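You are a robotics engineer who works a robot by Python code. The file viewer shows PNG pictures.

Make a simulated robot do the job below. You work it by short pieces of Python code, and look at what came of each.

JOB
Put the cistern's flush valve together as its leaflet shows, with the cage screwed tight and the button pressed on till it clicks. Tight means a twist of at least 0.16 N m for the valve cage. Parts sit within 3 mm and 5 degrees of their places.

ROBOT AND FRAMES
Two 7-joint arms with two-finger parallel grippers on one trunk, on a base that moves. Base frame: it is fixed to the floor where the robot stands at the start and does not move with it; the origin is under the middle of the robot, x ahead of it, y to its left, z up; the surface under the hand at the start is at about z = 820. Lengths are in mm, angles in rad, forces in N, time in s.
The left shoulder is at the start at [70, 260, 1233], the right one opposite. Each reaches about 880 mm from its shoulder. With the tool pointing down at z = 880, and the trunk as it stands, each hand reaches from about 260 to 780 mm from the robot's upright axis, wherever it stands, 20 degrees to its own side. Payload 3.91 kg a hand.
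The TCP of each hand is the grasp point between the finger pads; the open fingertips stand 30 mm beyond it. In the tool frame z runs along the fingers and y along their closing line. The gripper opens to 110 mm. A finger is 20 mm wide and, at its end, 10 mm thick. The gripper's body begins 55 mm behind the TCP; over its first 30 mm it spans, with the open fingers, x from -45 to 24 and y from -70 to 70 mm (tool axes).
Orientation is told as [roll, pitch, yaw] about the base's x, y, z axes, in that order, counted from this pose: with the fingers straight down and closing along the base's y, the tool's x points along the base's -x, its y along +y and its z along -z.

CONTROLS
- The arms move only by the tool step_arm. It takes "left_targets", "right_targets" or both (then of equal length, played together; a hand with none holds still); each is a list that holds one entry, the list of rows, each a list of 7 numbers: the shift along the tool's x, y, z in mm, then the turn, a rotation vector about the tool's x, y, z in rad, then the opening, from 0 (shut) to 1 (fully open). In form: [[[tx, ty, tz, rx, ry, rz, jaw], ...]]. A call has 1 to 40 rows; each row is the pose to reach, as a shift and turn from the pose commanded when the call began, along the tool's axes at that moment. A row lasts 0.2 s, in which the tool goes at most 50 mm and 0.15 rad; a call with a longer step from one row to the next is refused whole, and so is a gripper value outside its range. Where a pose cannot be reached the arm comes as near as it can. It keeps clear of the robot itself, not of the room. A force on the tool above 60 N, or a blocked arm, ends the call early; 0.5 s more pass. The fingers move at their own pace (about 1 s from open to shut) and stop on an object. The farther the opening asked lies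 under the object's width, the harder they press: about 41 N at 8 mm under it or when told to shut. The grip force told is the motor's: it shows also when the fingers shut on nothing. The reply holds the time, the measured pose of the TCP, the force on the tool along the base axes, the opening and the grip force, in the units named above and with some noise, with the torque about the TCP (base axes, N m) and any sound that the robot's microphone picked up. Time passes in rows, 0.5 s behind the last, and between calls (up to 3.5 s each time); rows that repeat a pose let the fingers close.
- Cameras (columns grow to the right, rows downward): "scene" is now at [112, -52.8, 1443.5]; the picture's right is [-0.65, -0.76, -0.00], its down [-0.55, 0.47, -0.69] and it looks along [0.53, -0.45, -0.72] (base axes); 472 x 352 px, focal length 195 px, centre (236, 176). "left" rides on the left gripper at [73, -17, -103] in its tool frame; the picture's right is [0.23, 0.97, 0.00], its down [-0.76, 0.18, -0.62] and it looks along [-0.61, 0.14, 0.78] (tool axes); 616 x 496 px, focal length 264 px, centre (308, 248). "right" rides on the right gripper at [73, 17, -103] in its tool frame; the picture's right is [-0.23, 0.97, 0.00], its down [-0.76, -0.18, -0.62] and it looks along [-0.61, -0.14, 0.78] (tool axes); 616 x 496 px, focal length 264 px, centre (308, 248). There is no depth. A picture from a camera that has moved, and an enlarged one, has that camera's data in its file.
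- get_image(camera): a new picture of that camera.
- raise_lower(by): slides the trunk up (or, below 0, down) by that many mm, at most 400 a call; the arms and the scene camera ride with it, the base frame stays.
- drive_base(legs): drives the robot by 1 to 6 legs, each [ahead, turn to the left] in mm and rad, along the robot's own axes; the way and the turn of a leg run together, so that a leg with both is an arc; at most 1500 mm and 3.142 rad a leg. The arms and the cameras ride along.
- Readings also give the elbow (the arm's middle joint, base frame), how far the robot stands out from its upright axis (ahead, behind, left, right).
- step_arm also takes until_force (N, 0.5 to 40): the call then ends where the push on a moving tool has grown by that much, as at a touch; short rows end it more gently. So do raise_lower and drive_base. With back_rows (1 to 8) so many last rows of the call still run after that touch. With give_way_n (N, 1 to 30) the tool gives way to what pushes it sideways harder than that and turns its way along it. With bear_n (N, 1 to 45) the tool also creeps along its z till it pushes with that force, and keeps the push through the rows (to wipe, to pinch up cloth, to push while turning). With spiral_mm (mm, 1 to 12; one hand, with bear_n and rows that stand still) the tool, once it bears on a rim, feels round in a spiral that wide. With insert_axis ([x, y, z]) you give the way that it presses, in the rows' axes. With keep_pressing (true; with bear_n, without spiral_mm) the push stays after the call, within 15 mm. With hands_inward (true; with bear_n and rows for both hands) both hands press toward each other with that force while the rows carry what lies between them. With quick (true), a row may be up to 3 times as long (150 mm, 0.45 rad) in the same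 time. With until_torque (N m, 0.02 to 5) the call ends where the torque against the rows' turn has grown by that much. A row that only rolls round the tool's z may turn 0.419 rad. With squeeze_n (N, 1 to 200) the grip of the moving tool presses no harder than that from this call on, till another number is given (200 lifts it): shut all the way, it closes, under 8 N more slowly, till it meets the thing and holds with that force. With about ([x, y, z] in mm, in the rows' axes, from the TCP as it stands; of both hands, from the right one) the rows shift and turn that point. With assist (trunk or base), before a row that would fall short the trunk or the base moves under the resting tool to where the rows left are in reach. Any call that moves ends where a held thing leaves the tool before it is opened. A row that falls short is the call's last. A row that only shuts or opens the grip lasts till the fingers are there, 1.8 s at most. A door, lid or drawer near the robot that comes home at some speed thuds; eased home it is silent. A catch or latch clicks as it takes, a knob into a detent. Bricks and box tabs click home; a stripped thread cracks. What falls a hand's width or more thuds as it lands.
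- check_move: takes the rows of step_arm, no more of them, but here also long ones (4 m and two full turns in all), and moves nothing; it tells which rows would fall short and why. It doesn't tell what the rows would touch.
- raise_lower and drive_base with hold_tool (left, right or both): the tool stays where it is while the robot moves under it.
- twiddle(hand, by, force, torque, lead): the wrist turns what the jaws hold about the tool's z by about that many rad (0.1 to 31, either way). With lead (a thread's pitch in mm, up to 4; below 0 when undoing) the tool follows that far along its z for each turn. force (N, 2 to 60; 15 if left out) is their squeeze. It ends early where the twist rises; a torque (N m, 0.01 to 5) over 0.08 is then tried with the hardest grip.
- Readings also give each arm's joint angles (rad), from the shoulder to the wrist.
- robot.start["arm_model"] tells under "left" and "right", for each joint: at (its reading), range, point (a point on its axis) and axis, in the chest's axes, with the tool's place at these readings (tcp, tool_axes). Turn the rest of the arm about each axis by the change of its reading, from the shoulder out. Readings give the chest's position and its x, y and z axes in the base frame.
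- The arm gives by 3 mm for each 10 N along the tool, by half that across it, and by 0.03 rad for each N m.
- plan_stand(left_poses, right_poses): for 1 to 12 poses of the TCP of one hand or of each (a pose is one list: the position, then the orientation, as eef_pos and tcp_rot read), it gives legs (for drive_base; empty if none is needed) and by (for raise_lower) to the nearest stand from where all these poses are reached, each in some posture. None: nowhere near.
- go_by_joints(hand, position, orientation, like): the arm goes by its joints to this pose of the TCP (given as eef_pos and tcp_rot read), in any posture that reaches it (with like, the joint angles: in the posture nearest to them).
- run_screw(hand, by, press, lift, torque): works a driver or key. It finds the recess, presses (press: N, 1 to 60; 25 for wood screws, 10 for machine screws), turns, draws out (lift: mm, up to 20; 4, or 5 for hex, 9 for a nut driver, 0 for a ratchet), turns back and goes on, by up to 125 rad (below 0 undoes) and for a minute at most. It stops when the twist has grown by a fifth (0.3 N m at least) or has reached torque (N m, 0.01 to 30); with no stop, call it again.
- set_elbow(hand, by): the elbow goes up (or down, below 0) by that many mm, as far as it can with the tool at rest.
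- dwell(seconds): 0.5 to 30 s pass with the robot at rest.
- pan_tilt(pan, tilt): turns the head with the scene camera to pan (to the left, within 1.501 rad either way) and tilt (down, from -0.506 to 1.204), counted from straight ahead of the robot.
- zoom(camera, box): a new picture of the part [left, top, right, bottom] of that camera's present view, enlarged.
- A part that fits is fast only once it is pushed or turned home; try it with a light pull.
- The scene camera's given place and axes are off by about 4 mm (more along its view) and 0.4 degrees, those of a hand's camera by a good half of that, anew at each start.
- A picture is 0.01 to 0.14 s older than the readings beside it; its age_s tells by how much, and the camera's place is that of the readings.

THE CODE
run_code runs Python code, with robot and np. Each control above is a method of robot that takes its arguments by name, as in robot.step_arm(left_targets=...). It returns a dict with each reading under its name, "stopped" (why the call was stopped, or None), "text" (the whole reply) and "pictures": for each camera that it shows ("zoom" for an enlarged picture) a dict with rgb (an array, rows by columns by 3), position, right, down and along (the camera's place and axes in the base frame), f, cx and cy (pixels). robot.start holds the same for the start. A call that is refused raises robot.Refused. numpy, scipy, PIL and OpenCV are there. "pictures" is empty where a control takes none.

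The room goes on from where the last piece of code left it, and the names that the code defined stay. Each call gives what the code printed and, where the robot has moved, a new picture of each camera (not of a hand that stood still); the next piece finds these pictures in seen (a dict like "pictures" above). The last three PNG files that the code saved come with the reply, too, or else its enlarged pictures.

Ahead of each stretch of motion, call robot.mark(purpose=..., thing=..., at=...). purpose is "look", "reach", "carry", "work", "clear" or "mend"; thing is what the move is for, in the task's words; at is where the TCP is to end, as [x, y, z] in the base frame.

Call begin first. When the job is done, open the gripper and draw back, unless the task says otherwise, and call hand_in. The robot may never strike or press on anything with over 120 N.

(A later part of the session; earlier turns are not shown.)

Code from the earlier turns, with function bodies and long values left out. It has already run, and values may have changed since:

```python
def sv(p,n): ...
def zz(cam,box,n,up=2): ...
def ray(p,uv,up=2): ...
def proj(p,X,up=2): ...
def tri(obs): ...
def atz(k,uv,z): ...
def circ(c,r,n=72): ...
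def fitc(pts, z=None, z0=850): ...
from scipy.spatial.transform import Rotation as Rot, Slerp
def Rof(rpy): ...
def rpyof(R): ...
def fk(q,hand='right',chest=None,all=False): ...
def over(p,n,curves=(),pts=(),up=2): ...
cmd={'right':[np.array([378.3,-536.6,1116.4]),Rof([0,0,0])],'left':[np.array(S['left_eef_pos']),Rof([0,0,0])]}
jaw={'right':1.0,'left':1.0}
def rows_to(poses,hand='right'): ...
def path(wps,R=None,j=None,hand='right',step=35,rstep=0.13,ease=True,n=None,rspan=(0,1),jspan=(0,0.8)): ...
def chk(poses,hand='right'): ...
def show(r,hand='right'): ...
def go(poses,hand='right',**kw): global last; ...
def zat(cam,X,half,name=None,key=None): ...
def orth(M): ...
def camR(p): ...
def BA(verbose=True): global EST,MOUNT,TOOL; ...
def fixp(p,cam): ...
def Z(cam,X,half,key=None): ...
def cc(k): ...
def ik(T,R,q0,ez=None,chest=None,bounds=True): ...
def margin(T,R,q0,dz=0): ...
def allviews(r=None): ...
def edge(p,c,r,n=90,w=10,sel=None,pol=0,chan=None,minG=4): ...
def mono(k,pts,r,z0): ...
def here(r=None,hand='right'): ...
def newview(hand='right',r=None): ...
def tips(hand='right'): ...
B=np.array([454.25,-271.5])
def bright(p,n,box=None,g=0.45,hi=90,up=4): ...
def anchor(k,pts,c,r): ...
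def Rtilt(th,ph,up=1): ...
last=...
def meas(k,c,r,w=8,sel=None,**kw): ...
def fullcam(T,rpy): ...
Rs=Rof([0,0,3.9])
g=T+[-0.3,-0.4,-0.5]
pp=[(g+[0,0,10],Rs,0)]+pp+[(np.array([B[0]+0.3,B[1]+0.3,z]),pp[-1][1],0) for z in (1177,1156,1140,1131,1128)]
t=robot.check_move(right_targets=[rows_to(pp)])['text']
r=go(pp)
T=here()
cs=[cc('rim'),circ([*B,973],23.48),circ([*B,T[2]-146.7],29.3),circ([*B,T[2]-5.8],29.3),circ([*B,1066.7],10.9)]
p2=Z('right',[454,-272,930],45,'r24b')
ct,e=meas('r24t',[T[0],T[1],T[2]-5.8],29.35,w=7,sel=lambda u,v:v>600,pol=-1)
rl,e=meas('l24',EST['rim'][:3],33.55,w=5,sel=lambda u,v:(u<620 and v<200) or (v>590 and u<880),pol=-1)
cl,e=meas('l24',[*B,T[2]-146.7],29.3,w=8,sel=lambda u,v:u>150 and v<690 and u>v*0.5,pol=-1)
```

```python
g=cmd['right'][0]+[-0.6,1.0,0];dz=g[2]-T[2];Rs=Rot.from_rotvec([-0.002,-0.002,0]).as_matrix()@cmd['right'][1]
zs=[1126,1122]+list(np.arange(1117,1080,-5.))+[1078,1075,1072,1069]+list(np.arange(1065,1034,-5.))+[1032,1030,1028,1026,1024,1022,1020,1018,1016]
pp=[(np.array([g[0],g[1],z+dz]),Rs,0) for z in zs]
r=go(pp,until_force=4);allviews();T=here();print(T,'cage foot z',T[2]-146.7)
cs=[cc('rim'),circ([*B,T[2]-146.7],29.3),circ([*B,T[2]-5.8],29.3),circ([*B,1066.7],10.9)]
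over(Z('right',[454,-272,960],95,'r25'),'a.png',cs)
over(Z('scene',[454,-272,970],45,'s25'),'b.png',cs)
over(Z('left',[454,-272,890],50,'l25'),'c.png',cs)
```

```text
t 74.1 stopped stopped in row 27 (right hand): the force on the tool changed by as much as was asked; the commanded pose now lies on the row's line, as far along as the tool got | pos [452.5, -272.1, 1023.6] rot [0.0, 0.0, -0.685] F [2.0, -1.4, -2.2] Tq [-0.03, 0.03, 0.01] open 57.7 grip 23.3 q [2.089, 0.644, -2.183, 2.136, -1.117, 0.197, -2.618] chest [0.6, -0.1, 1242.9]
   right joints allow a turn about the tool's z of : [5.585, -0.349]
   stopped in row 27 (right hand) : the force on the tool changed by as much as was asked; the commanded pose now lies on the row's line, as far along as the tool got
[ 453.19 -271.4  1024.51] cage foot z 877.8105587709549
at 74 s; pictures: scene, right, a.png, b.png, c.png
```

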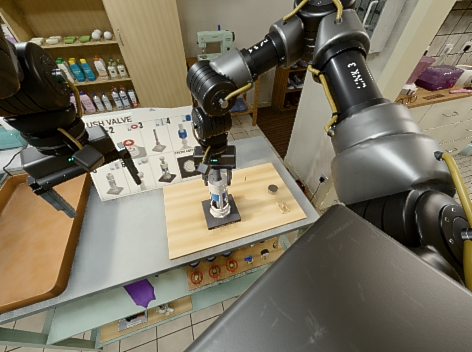

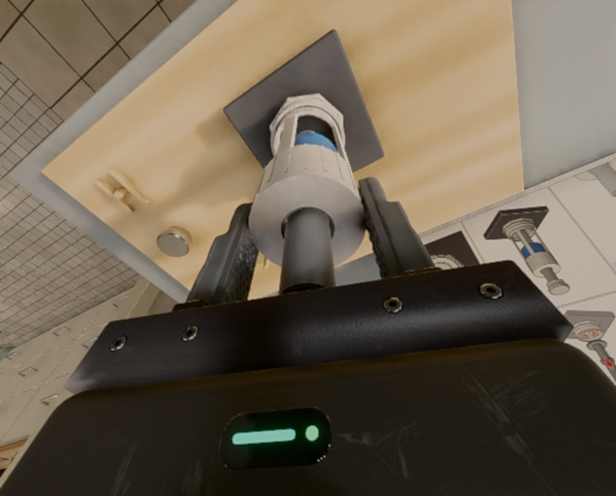

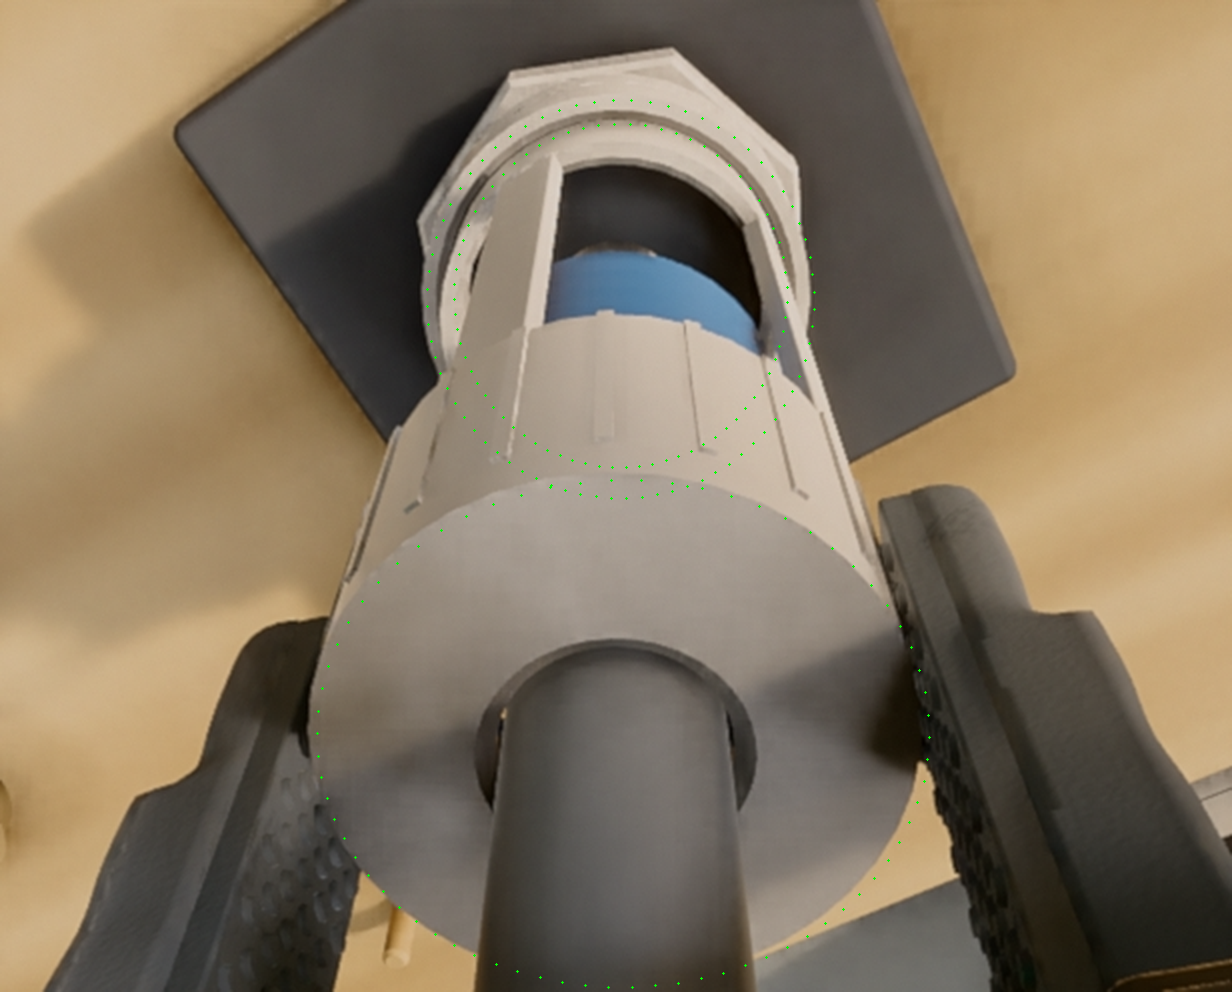

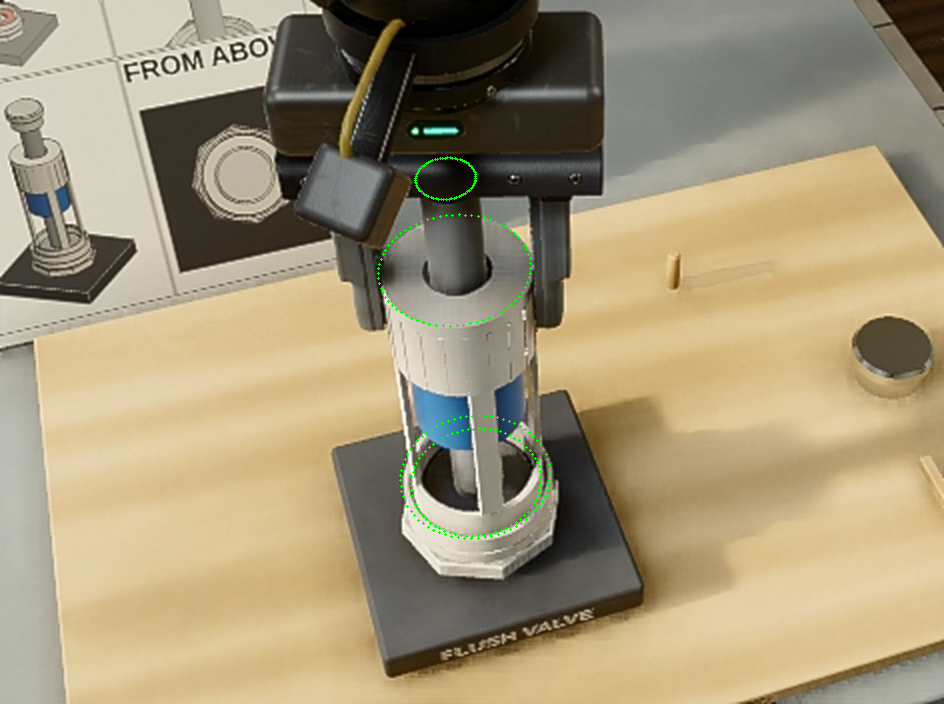

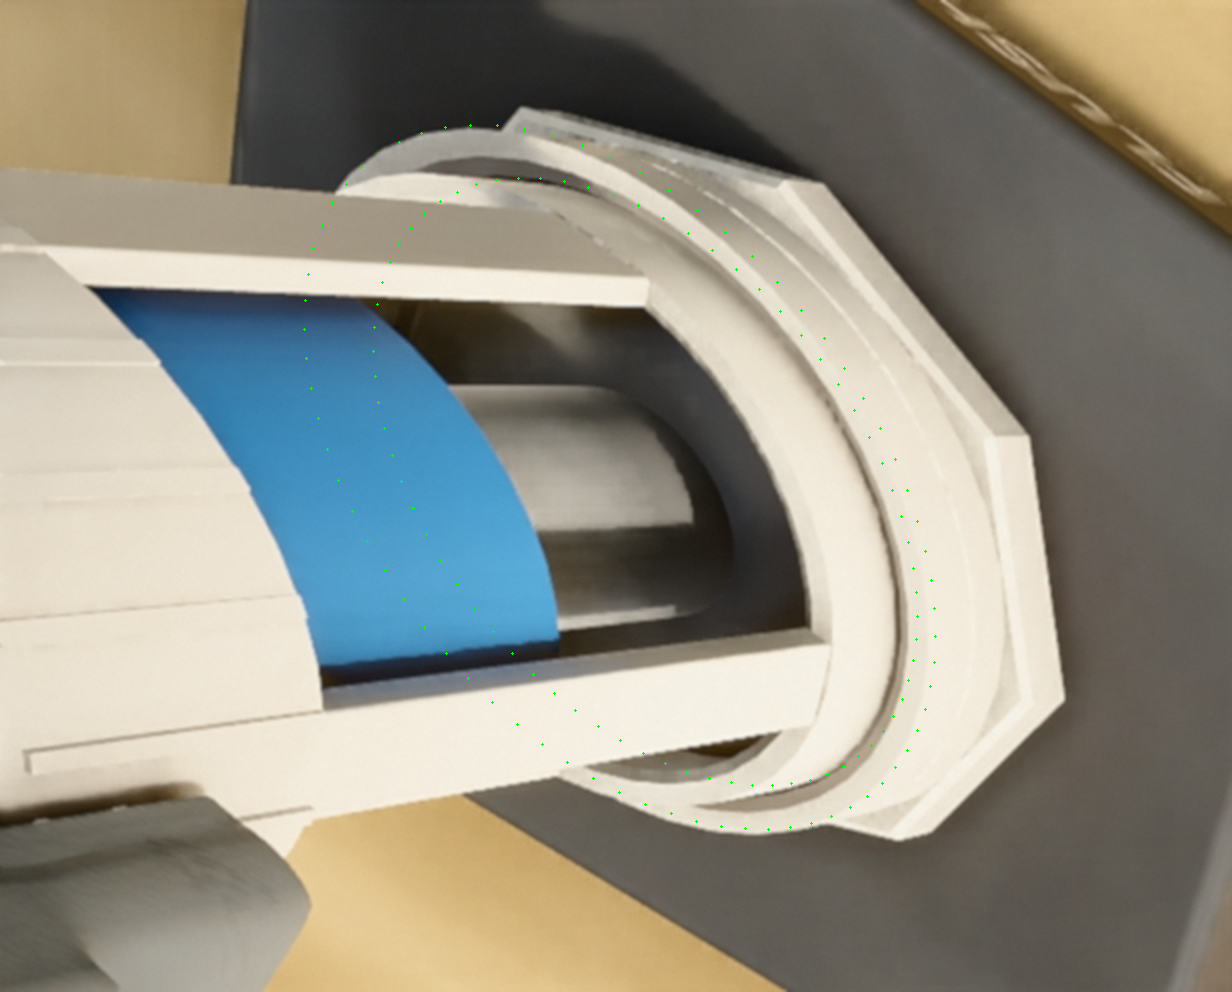

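```python
robot.mark(purpose='work',thing='valve cage',at=[454.2,-271.6,1020])
Rm=Rof(last['right_tcp_rot']);s=Rm.T@np.array([0.45,-0.25,0])
ang=[0.08]+list(np.arange(0.25,5.46,0.2))
r=robot.step_arm(right_targets=[[[float(s[0]),float(s[1]),0,0,0,float(a),0] for a in ang]],bear_n=3,until_torque=0.1,squeeze_n=9);last=r;show(r)
allviews();T=here();print(T,'cage foot z',T[2]-146.7)
cs=[cc('rim'),circ([*B,T[2]-5.8],29.3),circ([*B,1066.7],10.9)]
over(Z('right',[454,-272,960],95,'r26'),'a.png',cs)
over(Z('left',[454,-272,890],50,'l26'),'c.png',cs)
```

```text
t 80.2 stopped None | pos [453.6, -271.2, 1021.8] rot [0.003, 0.001, 0.146] F [-0.1, 0.1, 4.5] Tq [0.03, 0.01, 0.05] open 58.1 grip 9.9 q [1.848, 0.724, -1.812, 2.115, -1.415, 0.148, 2.801] chest [-0.3, 0.6, 1243.1]
   right joints allow a turn about the tool's z of : [0.175, -5.76]
[ 453.85 -271.12 1021.88] cage foot z 875.1831620167411
at 80 s; pictures: scene, right, a.png, c.png
```

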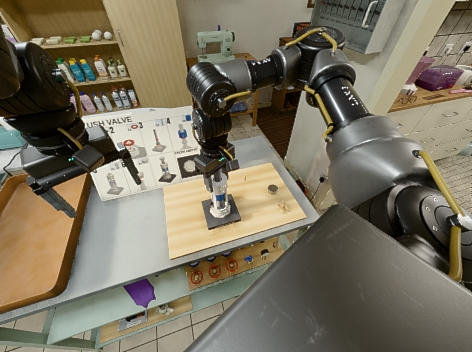

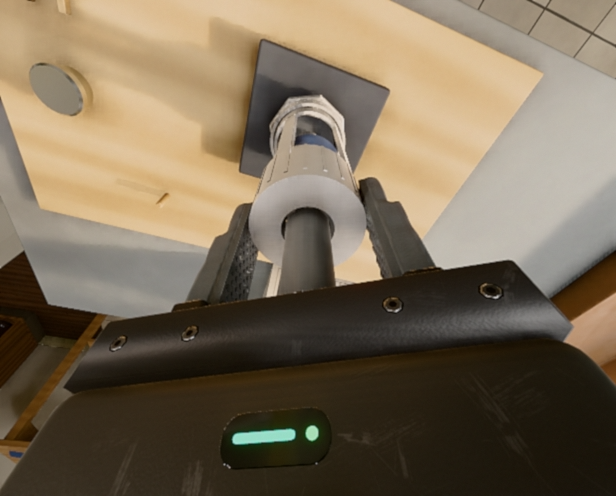

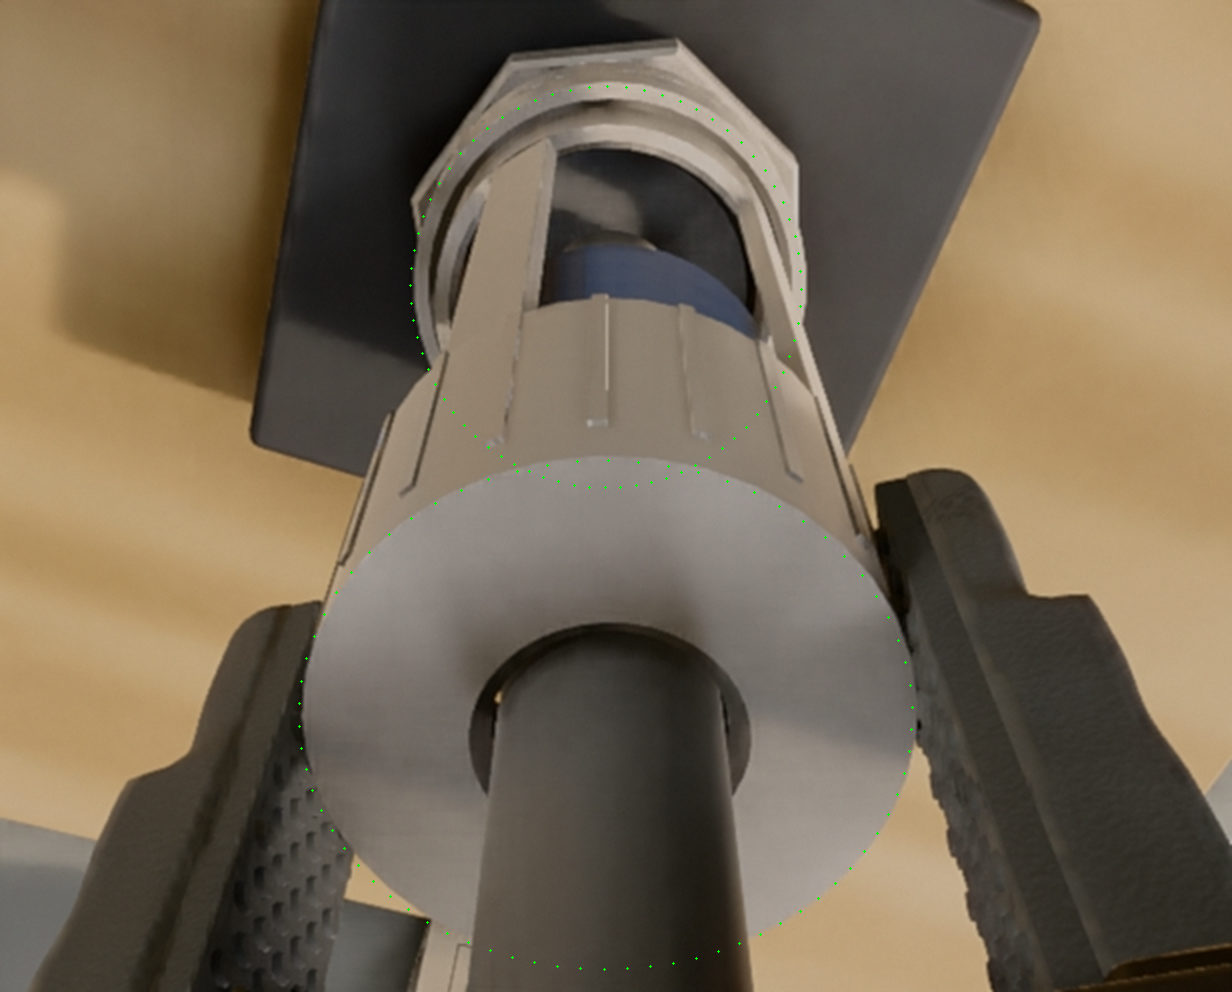

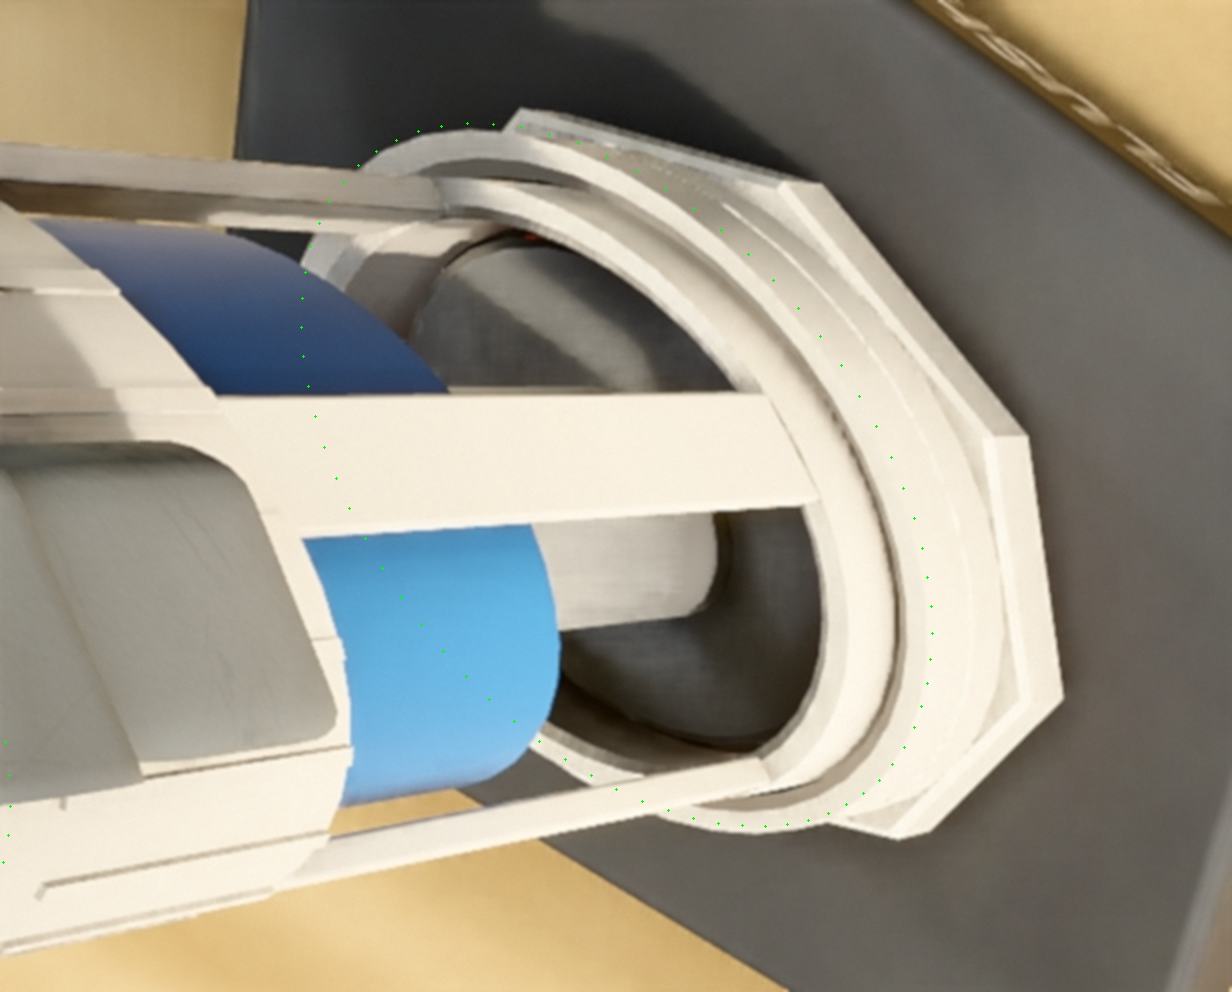

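```python
o=68/110
rows=[[0,0,-0.6,0,0,0,o]]+[[0,0,-0.6,0,0,-float(a),o] for a in [0.2]+list(np.arange(0.6,5.01,0.4))+[5.2]]+[[0,0,-0.6,0,0,-5.2,0]]
t=robot.check_move(right_targets=[rows])['text'];print(t);assert t.startswith('every')
r=robot.step_arm(right_targets=[rows],squeeze_n=9);last=r;show(r);print(here())
ang=[0.1]+list(np.arange(0.3,3.11,0.2))+list(np.arange(3.22,5.1,0.08));print(len(ang))
r=robot.step_arm(right_targets=[[[0,0,0,0,0,float(a),0] for a in ang[:40]]],bear_n=4,until_torque=0.13);last=r;show(r)
allviews();T=here();print(T,'cage foot z',T[2]-146.7)
cs=[cc('rim'),circ([*B,T[2]-5.8],29.3),circ([*B,1066.7],10.9)]
over(Z('right',[454,-272,960],95,'r27'),'a.png',cs)
over(Z('left',[454,-272,890],50,'l27'),'c.png',cs)
```

```text
every row is in reach
t 85.1 stopped None | pos [453.7, -271.4, 1021.4] rot [0.003, 0.0, -0.93] F [-0.7, -0.1, 0.3] Tq [-0.04, 0.04, 0.01] open 58.1 grip 11.1 q [2.072, 0.649, -2.171, 2.131, -1.127, 0.188, -2.377] chest [-0.9, -0.7, 1241.8]
   right joints allow a turn about the tool's z of : [5.411, -0.524]
[ 453.5  -271.72 1021.25]
40
t 90.5 stopped stopped in row 24 (right hand): the torque grew by the amount asked; the commanded pose is now the measured one | pos [453.0, -272.7, 1018.6] rot [0.002, 0.0, 1.676] F [1.6, 1.3, 0.9] Tq [0.01, -0.04, -0.02] open 58.1 grip 10.0 q [1.906, 0.709, -1.909, 2.119, -1.342, 0.157, 1.279] chest [-0.9, -0.7, 1241.7]
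   right joints allow a turn about the tool's z of : [1.745, -4.189]
   stopped in row 24 (right hand) : the torque grew by the amount asked; the commanded pose is now the measured one
[ 452.97 -272.49 1018.74] cage foot z 872.0369524748562
at 90 s; pictures: scene, right, a.png, c.png
```

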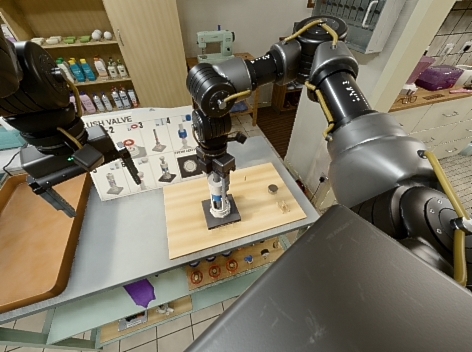

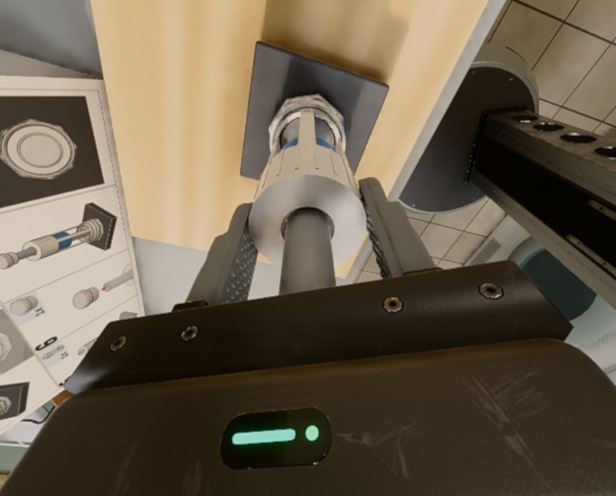

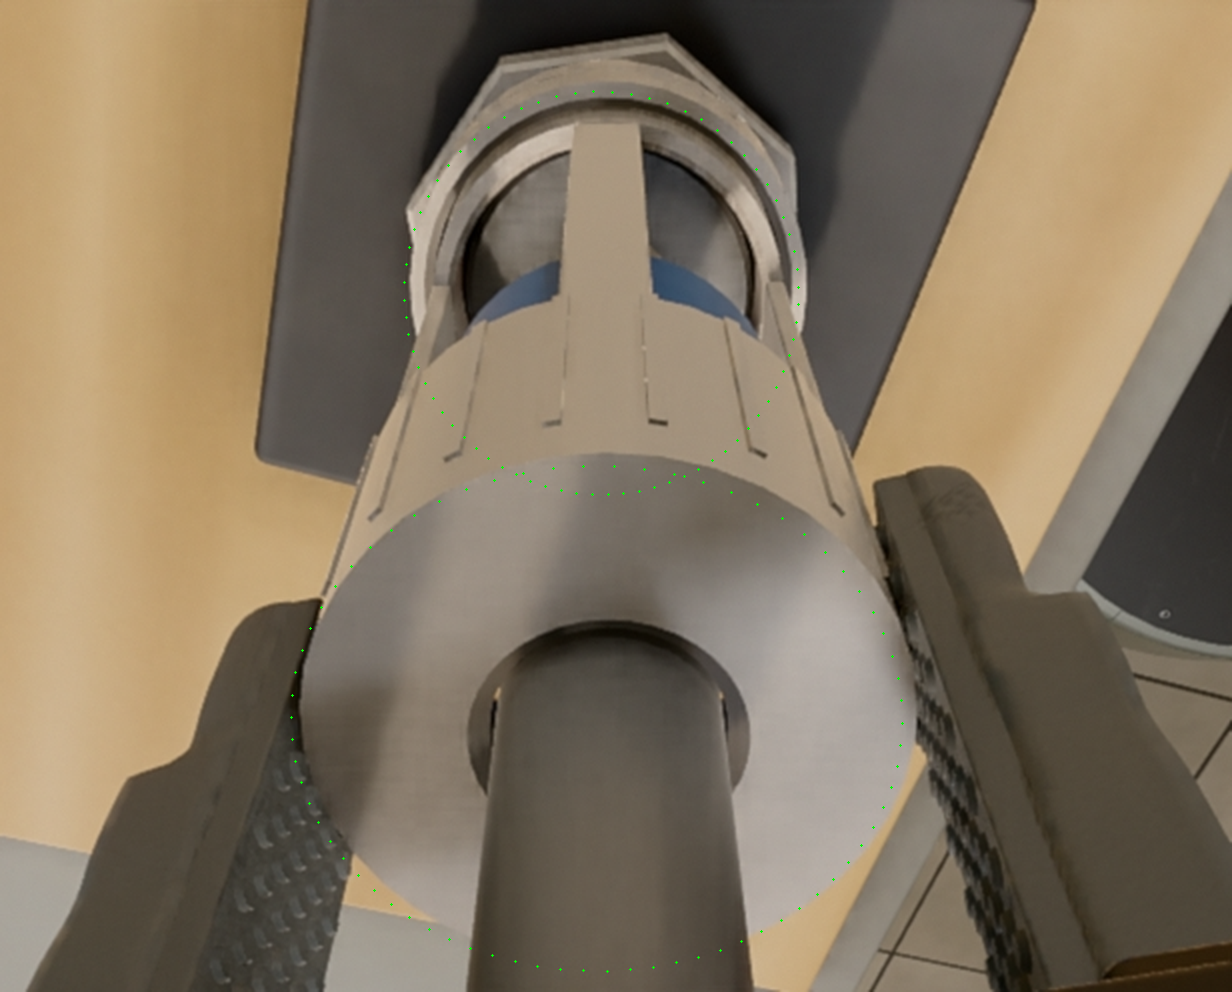

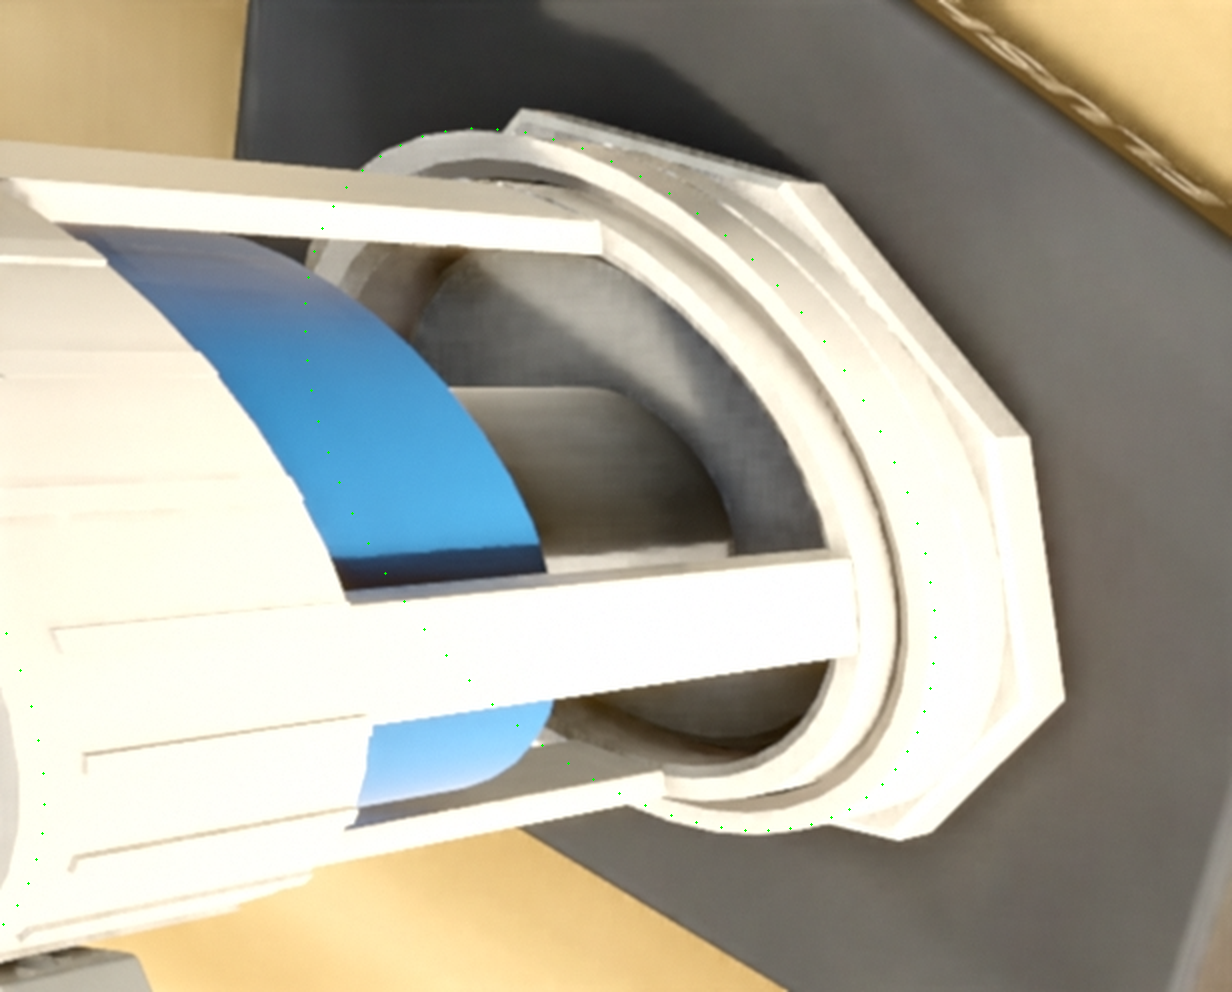

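```python
Rm=Rof(last['right_tcp_rot']);s=Rm.T@np.array([0.5,0.4,0])
r=robot.step_arm(right_targets=[[[float(s[0]),float(s[1]),0,0,0,float(a),0] for a in np.arange(1,37)*0.012]],bear_n=7,until_torque=0.24,squeeze_n=12);last=r;show(r)
allviews();T=here();print(T,'cage foot z',T[2]-146.7)
over(Z('right',[454,-272,960],95,'r28'),'a.png',cs)
over(Z('left',[454,-272,890],50,'l28'),'c.png',cs)
```

```text
t 95.0 stopped stopped in row 13 (right hand): the torque grew by the amount asked; the commanded pose is now the measured one | pos [453.1, -272.6, 1018.3] rot [0.0, -0.001, 1.551] F [-0.2, 0.5, 0.2] Tq [0.04, 0.05, -0.06] open 57.9 grip 10.3 q [1.897, 0.712, -1.897, 2.121, -1.349, 0.154, 1.407] chest [-0.7, -0.7, 1241.6]
   right joints allow a turn about the tool's z of : [1.571, -4.363]
   stopped in row 13 (right hand) : the torque grew by the amount asked; the commanded pose is now the measured one
[ 452.81 -272.25 1018.19] cage foot z 871.4885380805936
at 95 s; pictures: scene, right, a.png, c.png
```

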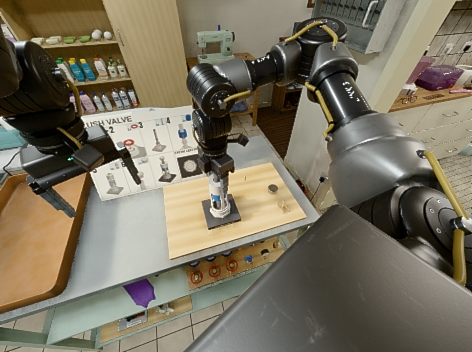

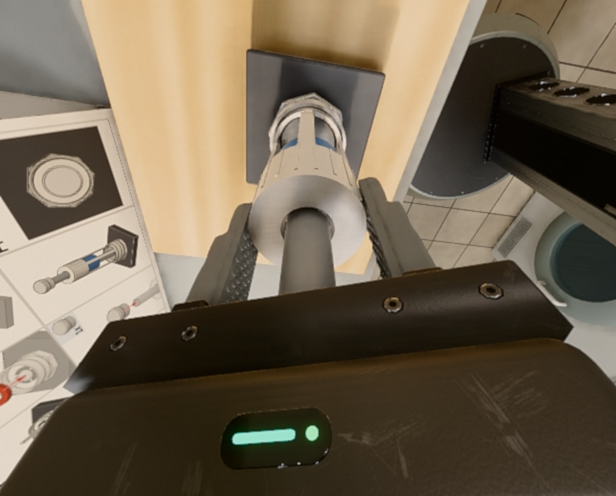

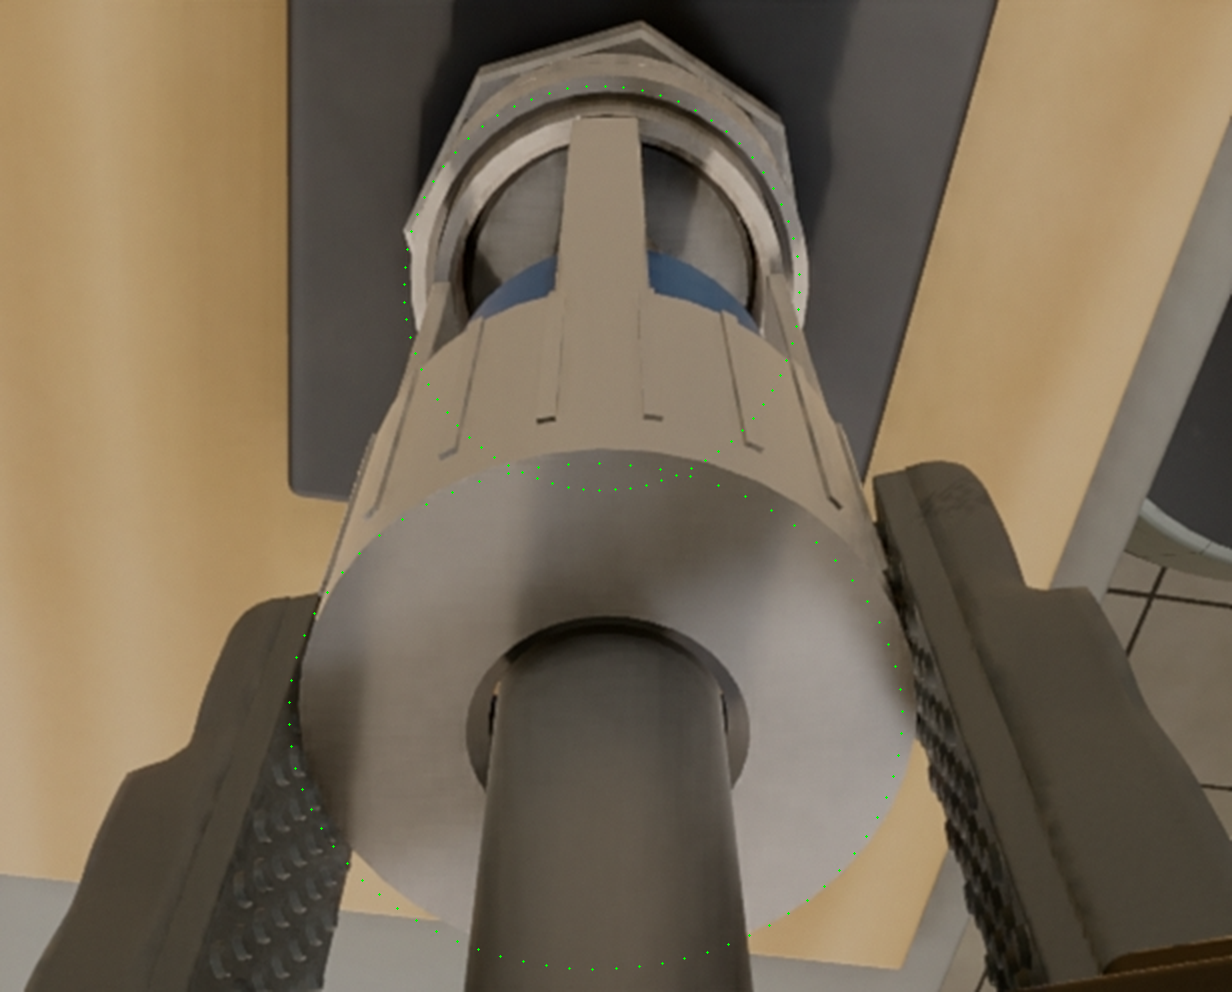

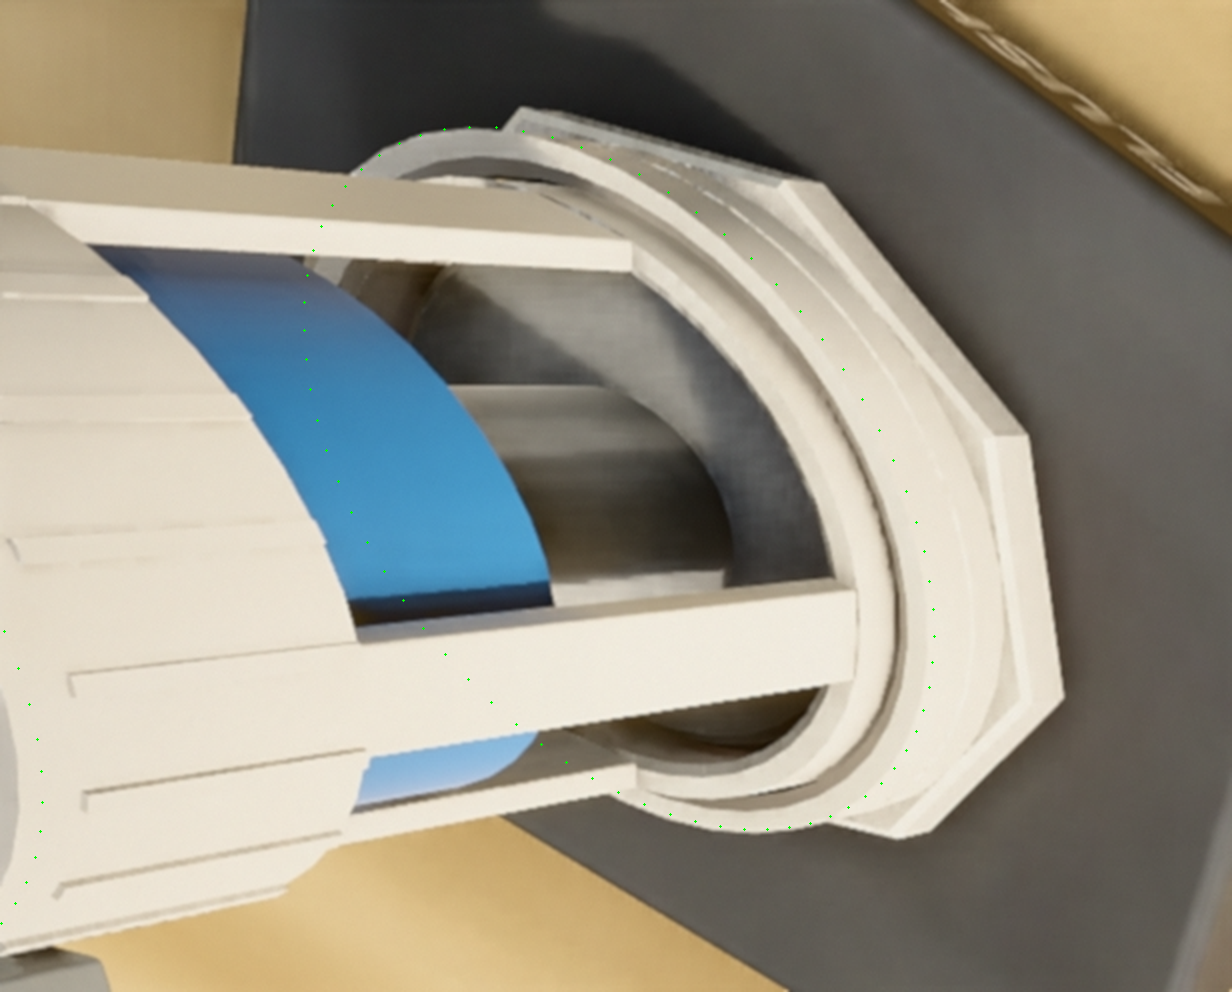

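```python
r=robot.step_arm(right_targets=[[[0,0,0,0,0,float(a),0] for a in list(np.arange(1,7)*0.006)]],until_torque=0.42,squeeze_n=22);last=r;show(r)
allviews();T=here();print(T)
over(Z('left',[454,-272,890],50,'l29'),'c.png',cs)
```

```text
t 96.7 stopped None | pos [453.1, -272.6, 1018.3] rot [0.0, -0.004, 1.532] F [-0.1, -0.5, -0.6] Tq [0.0, 0.03, 0.27] open 57.8 grip 19.2 q [1.979, 0.686, -2.032, 2.126, -1.241, 0.166, 1.435] chest [0.4, -0.6, 1242.1]
   right joints allow a turn about the tool's z of : [1.571, -4.363]
[ 453.46 -272.08 1018.02]
at 97 s; pictures: scene, c.png
```

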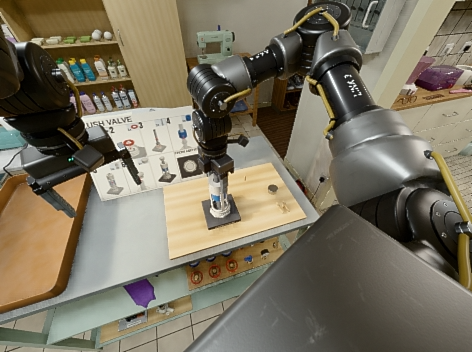

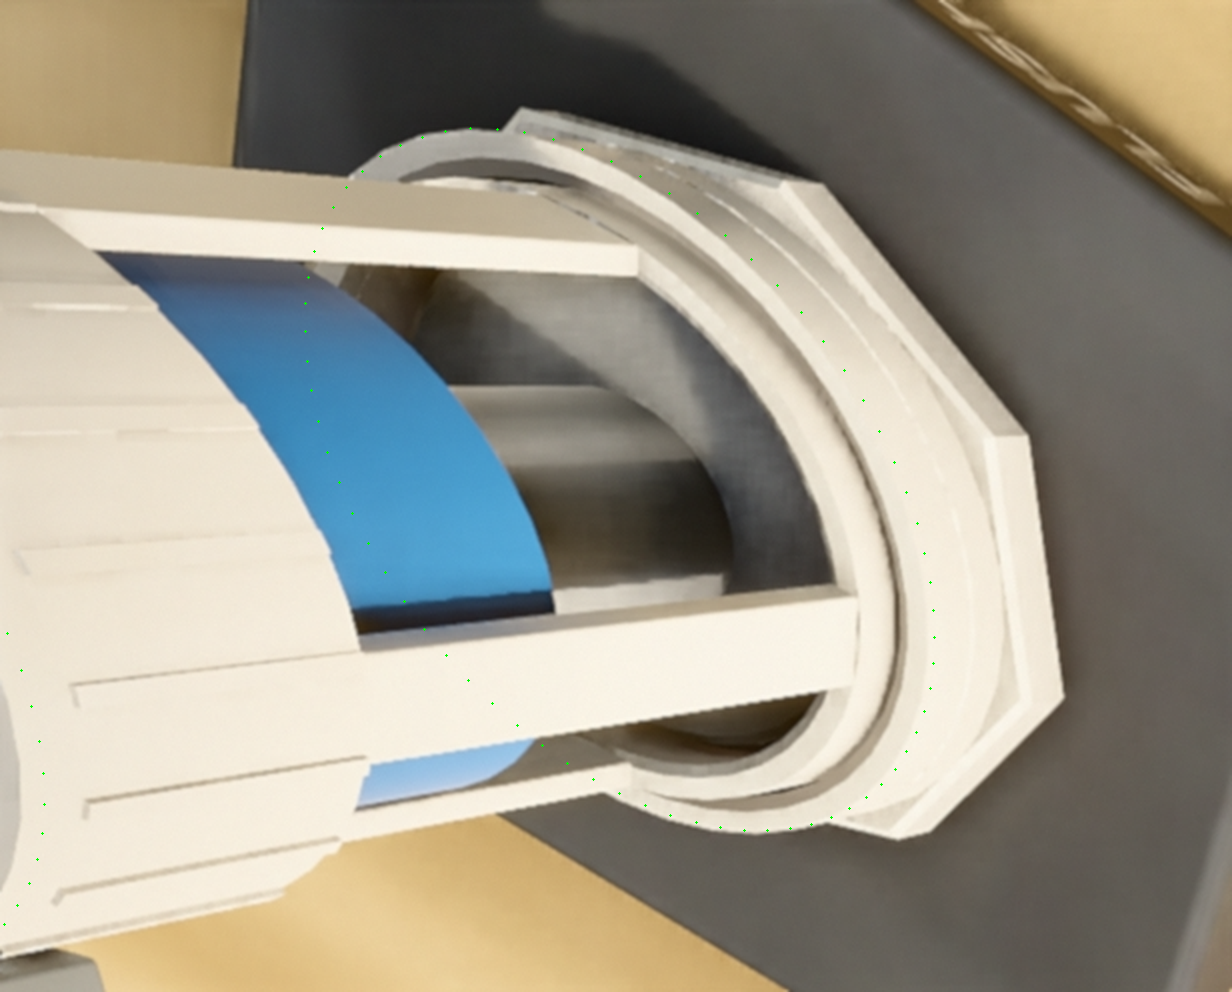

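```python
cmd['right']=[T.copy(),Rof([0,-0.002,1.522])];jaw['right']=76/110
c0=cmd['right'][0].copy();Rs=cmd['right'][1];BT=np.array([399.3,-493.1])
pp=[(c0,Rs,76/110)]+path([[450,-365,1050],[*BT,1000],[*BT,872]],R=Rof([0,0,1.3]),j=60/110,step=27,rspan=(0.3,0.8),jspan=(0.4,0.8))
for p_,R_,j_ in pp: print(p_,'cage in tool',R_.T@(np.r_[B,1013]-p_))
t=robot.check_move(right_targets=[rows_to(pp)])['text'];print(t);assert t.startswith('every')
robot.mark(purpose='clear',thing='valve cage',at=[float(a) for a in c0])
go(pp[:1])
robot.mark(purpose='reach',thing='button',at=[399.3,-493.1,872])
r=go(pp[1:]);allviews();T=here();print(T)
over(Z('right',[*BT,850],60,'r30'),'a.png',[circ([*BT,852],21),circ([*BT,853.9],18.8)],tips())
bt,e=meas('r30',[*BT,853.9],18.8,w=12)
```

```text
[ 453.46 -272.08 1018.02] cage in tool [-0.61 -0.76  5.02]
[ 453.   -284.49 1022.29] cage in tool [-13.02  -0.61   9.31]
[ 451.98 -309.36 1030.65] cage in tool [-37.89  -0.42  17.73]
[ 450.14 -334.62 1037.51] cage in tool [-63.2   -1.02  24.64]
[ 446.13 -360.38 1040.13] cage in tool [-89.12  -3.78  27.3 ]
[ 439.71 -385.68 1037.62] cage in tool [-114.84   -7.06   24.83]
[ 431.82 -409.99 1031.68] cage in tool [-140.     -8.7    18.89]
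[ 422.98 -433.26 1023.34] cage in tool [-164.46   -9.74   10.55]
[ 414.37 -455.03 1011.54] cage in tool [-187.59   -9.19   -1.28]
[ 406.99 -473.66  994.7 ] cage in tool [-207.52   -6.5   -18.17]
[ 402.07 -486.1   972.32] cage in tool [-220.86   -1.54  -40.6 ]
[ 399.93 -491.5   946.78] cage in tool [-226.56    5.16  -66.21]
[ 399.38 -492.9   920.58] cage in tool [-228.01    6.35  -92.42]
[ 399.3  -493.1   894.32] cage in tool [-228.22    6.33 -118.68]
[ 399.3  -493.1   878.56] cage in tool [-228.22    6.33 -134.44]
[ 399.3 -493.1  872. ] cage in tool [-228.22    6.33 -141.  ]
every row is in reach
t 97.4 stopped None | pos [454.2, -271.2, 1018.8] rot [-0.001, -0.005, 1.522] F [0.5, -0.5, 1.1] Tq [-0.02, 0.01, -0.01] open 75.5 grip 0.1 q [1.979, 0.688, -2.032, 2.124, -1.241, 0.166, 1.442] chest [0.6, -0.6, 1242.1]
   left_mean force : [0.0, -0.14, -0.05]
   right_mean force : [-0.35, -0.35, 0.16]
   right joints allow a turn about the tool's z of : [1.571, -4.363]
t 100.8 stopped None | pos [397.9, -492.3, 872.0] rot [-0.001, -0.001, 1.298] F [-0.6, 0.2, 0.0] Tq [0.0, 0.0, 0.01] open 60.7 grip 0.1 q [1.695, 1.229, -2.142, 1.908, -1.126, -0.106, 0.916] chest [0.8, -0.0, 1239.7]
   right joints allow a turn about the tool's z of : [2.094, -3.84]
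[ 397.9  -491.99  872.23]
r30 mono (array([ 399.4 , -493.65,  855.38]), 0.04, 89) at z (array([ 399.87, -492.85,   19.03]), 0.0490115575720758)
at 101 s; pictures: scene, right, a.png
```

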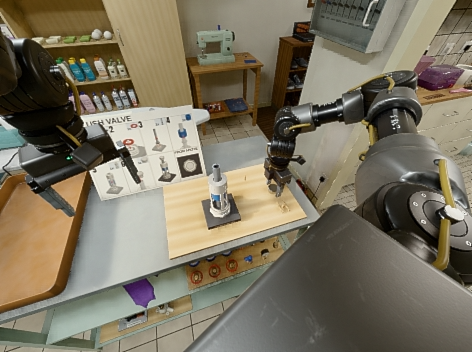

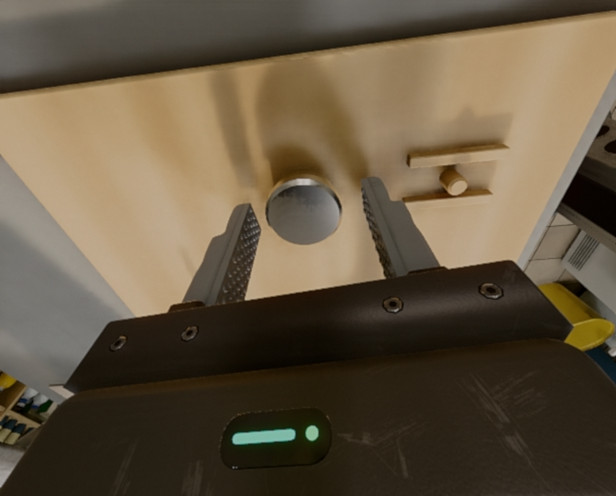

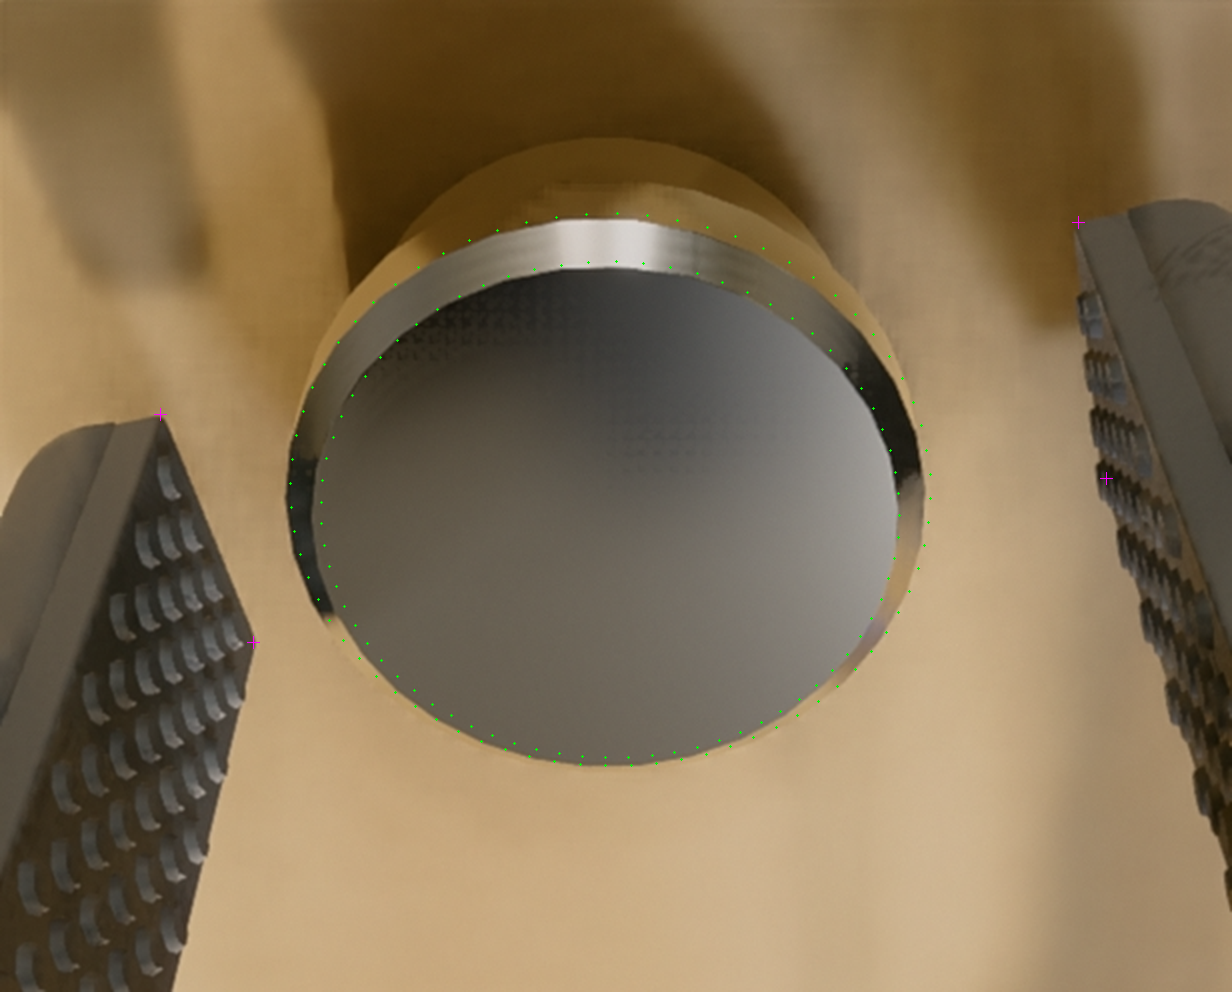

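```python
Rs=cmd['right'][1];g=cmd['right'][0]+[1.6,-0.8,-1]
r=go([(g,Rs,52/110),(g,Rs,0)],squeeze_n=35);allviews();T=here();print(T)
Z('right',[*BT,850],60,'r31');bt,e=meas('r31',[*BT,853.9],19.03,w=12);print(bt[:2]-T[:2]);HB=T[2]-832.2
assert 38<r['right_opening']<43
robot.mark(purpose='carry',thing='button',at=[454,-271.7,1095])
pp=path([[g[0],g[1]+15,1160],[454.3,-271.9,1160],[454.3,-271.9,1066.7+HB+7]],step=28)
for p_,_,_ in pp: print(p_,round(np.linalg.norm(p_[:2]-B)),round(p_[2]-HB))
t=robot.check_move(right_targets=[rows_to(pp)])['text'];print(t);assert t.startswith('every')
r=go(pp);allviews();T=here();print(T)
cs=[cc('rim'),circ([*B,1013.5],29.3),circ([*B,1066.7],10.9),circ([*B,T[2]-HB+21.7],19.03)]
over(Z('right',[454,-272,1050],80,'r32'),'a.png',cs)
over(Z('scene',[454,-272,1060],29,'s32'),'b.png',cs)
```

```text
t 102.0 stopped None | pos [401.7, -493.8, 870.9] rot [0.0, 0.001, 1.297] F [-0.7, 0.4, 0.4] Tq [0.02, -0.01, -0.04] open 40.3 grip 32.6 q [1.691, 1.225, -2.14, 1.897, -1.124, -0.101, 0.909] chest [0.8, -0.0, 1239.7]
   right joints allow a turn about the tool's z of : [2.094, -3.84]
[ 400.78 -493.16  871.23]
r31 mono (array([ 400.93, -492.62,  853.56]), 0.05, 89) at z (array([ 400.83, -492.8 ,   18.98]), 0.055469688808401564)
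[0.05 0.36]
[ 400.9  -493.21  884.31] 228 845
[ 400.9  -491.83  910.92] 227 872
[ 400.9  -490.45  937.53] 225 898
[ 400.91 -489.04  964.14] 224 925
[ 401.03 -487.18  990.72] 222 952
[ 401.25 -484.97 1017.27] 220 978
[ 401.7  -481.82 1043.72] 217 1005
[ 402.58 -477.07 1069.91] 212 1031
[ 404.12 -469.78 1095.47] 205 1056
[ 406.74 -458.37 1119.35] 193 1080
[ 411.03 -440.72 1138.72] 175 1100
[ 416.58 -418.53 1152.16] 152 1113
[ 422.91 -393.63 1158.91] 126 1120
[ 429.54 -367.87 1159.98] 99 1121
[ 436.2  -342.08 1159.27] 73 1120
[ 442.83 -316.36 1157.23] 46 1118
[ 449.36 -291.06 1152.22] 20 1113
[ 454.07 -272.79 1135.32] 1 1096
[ 454.3  -271.9  1119.39] 0 1080
[ 454.3  -271.9  1112.73] 0 1074
every row is in reach
t 106.5 stopped None | pos [454.3, -270.6, 1112.8] rot [0.0, 0.001, 1.297] F [1.3, 0.4, 0.1] Tq [-0.01, -0.02, -0.01] open 40.3 grip 32.4 q [2.288, 0.641, -2.143, 2.112, -1.19, 0.426, 1.662] chest [1.2, 0.5, 1241.9]
   right joints allow a turn about the tool's z of : [1.222, -4.712]
[ 454.71 -270.22 1112.71]
at 107 s; pictures: scene, right, a.png, b.png
```

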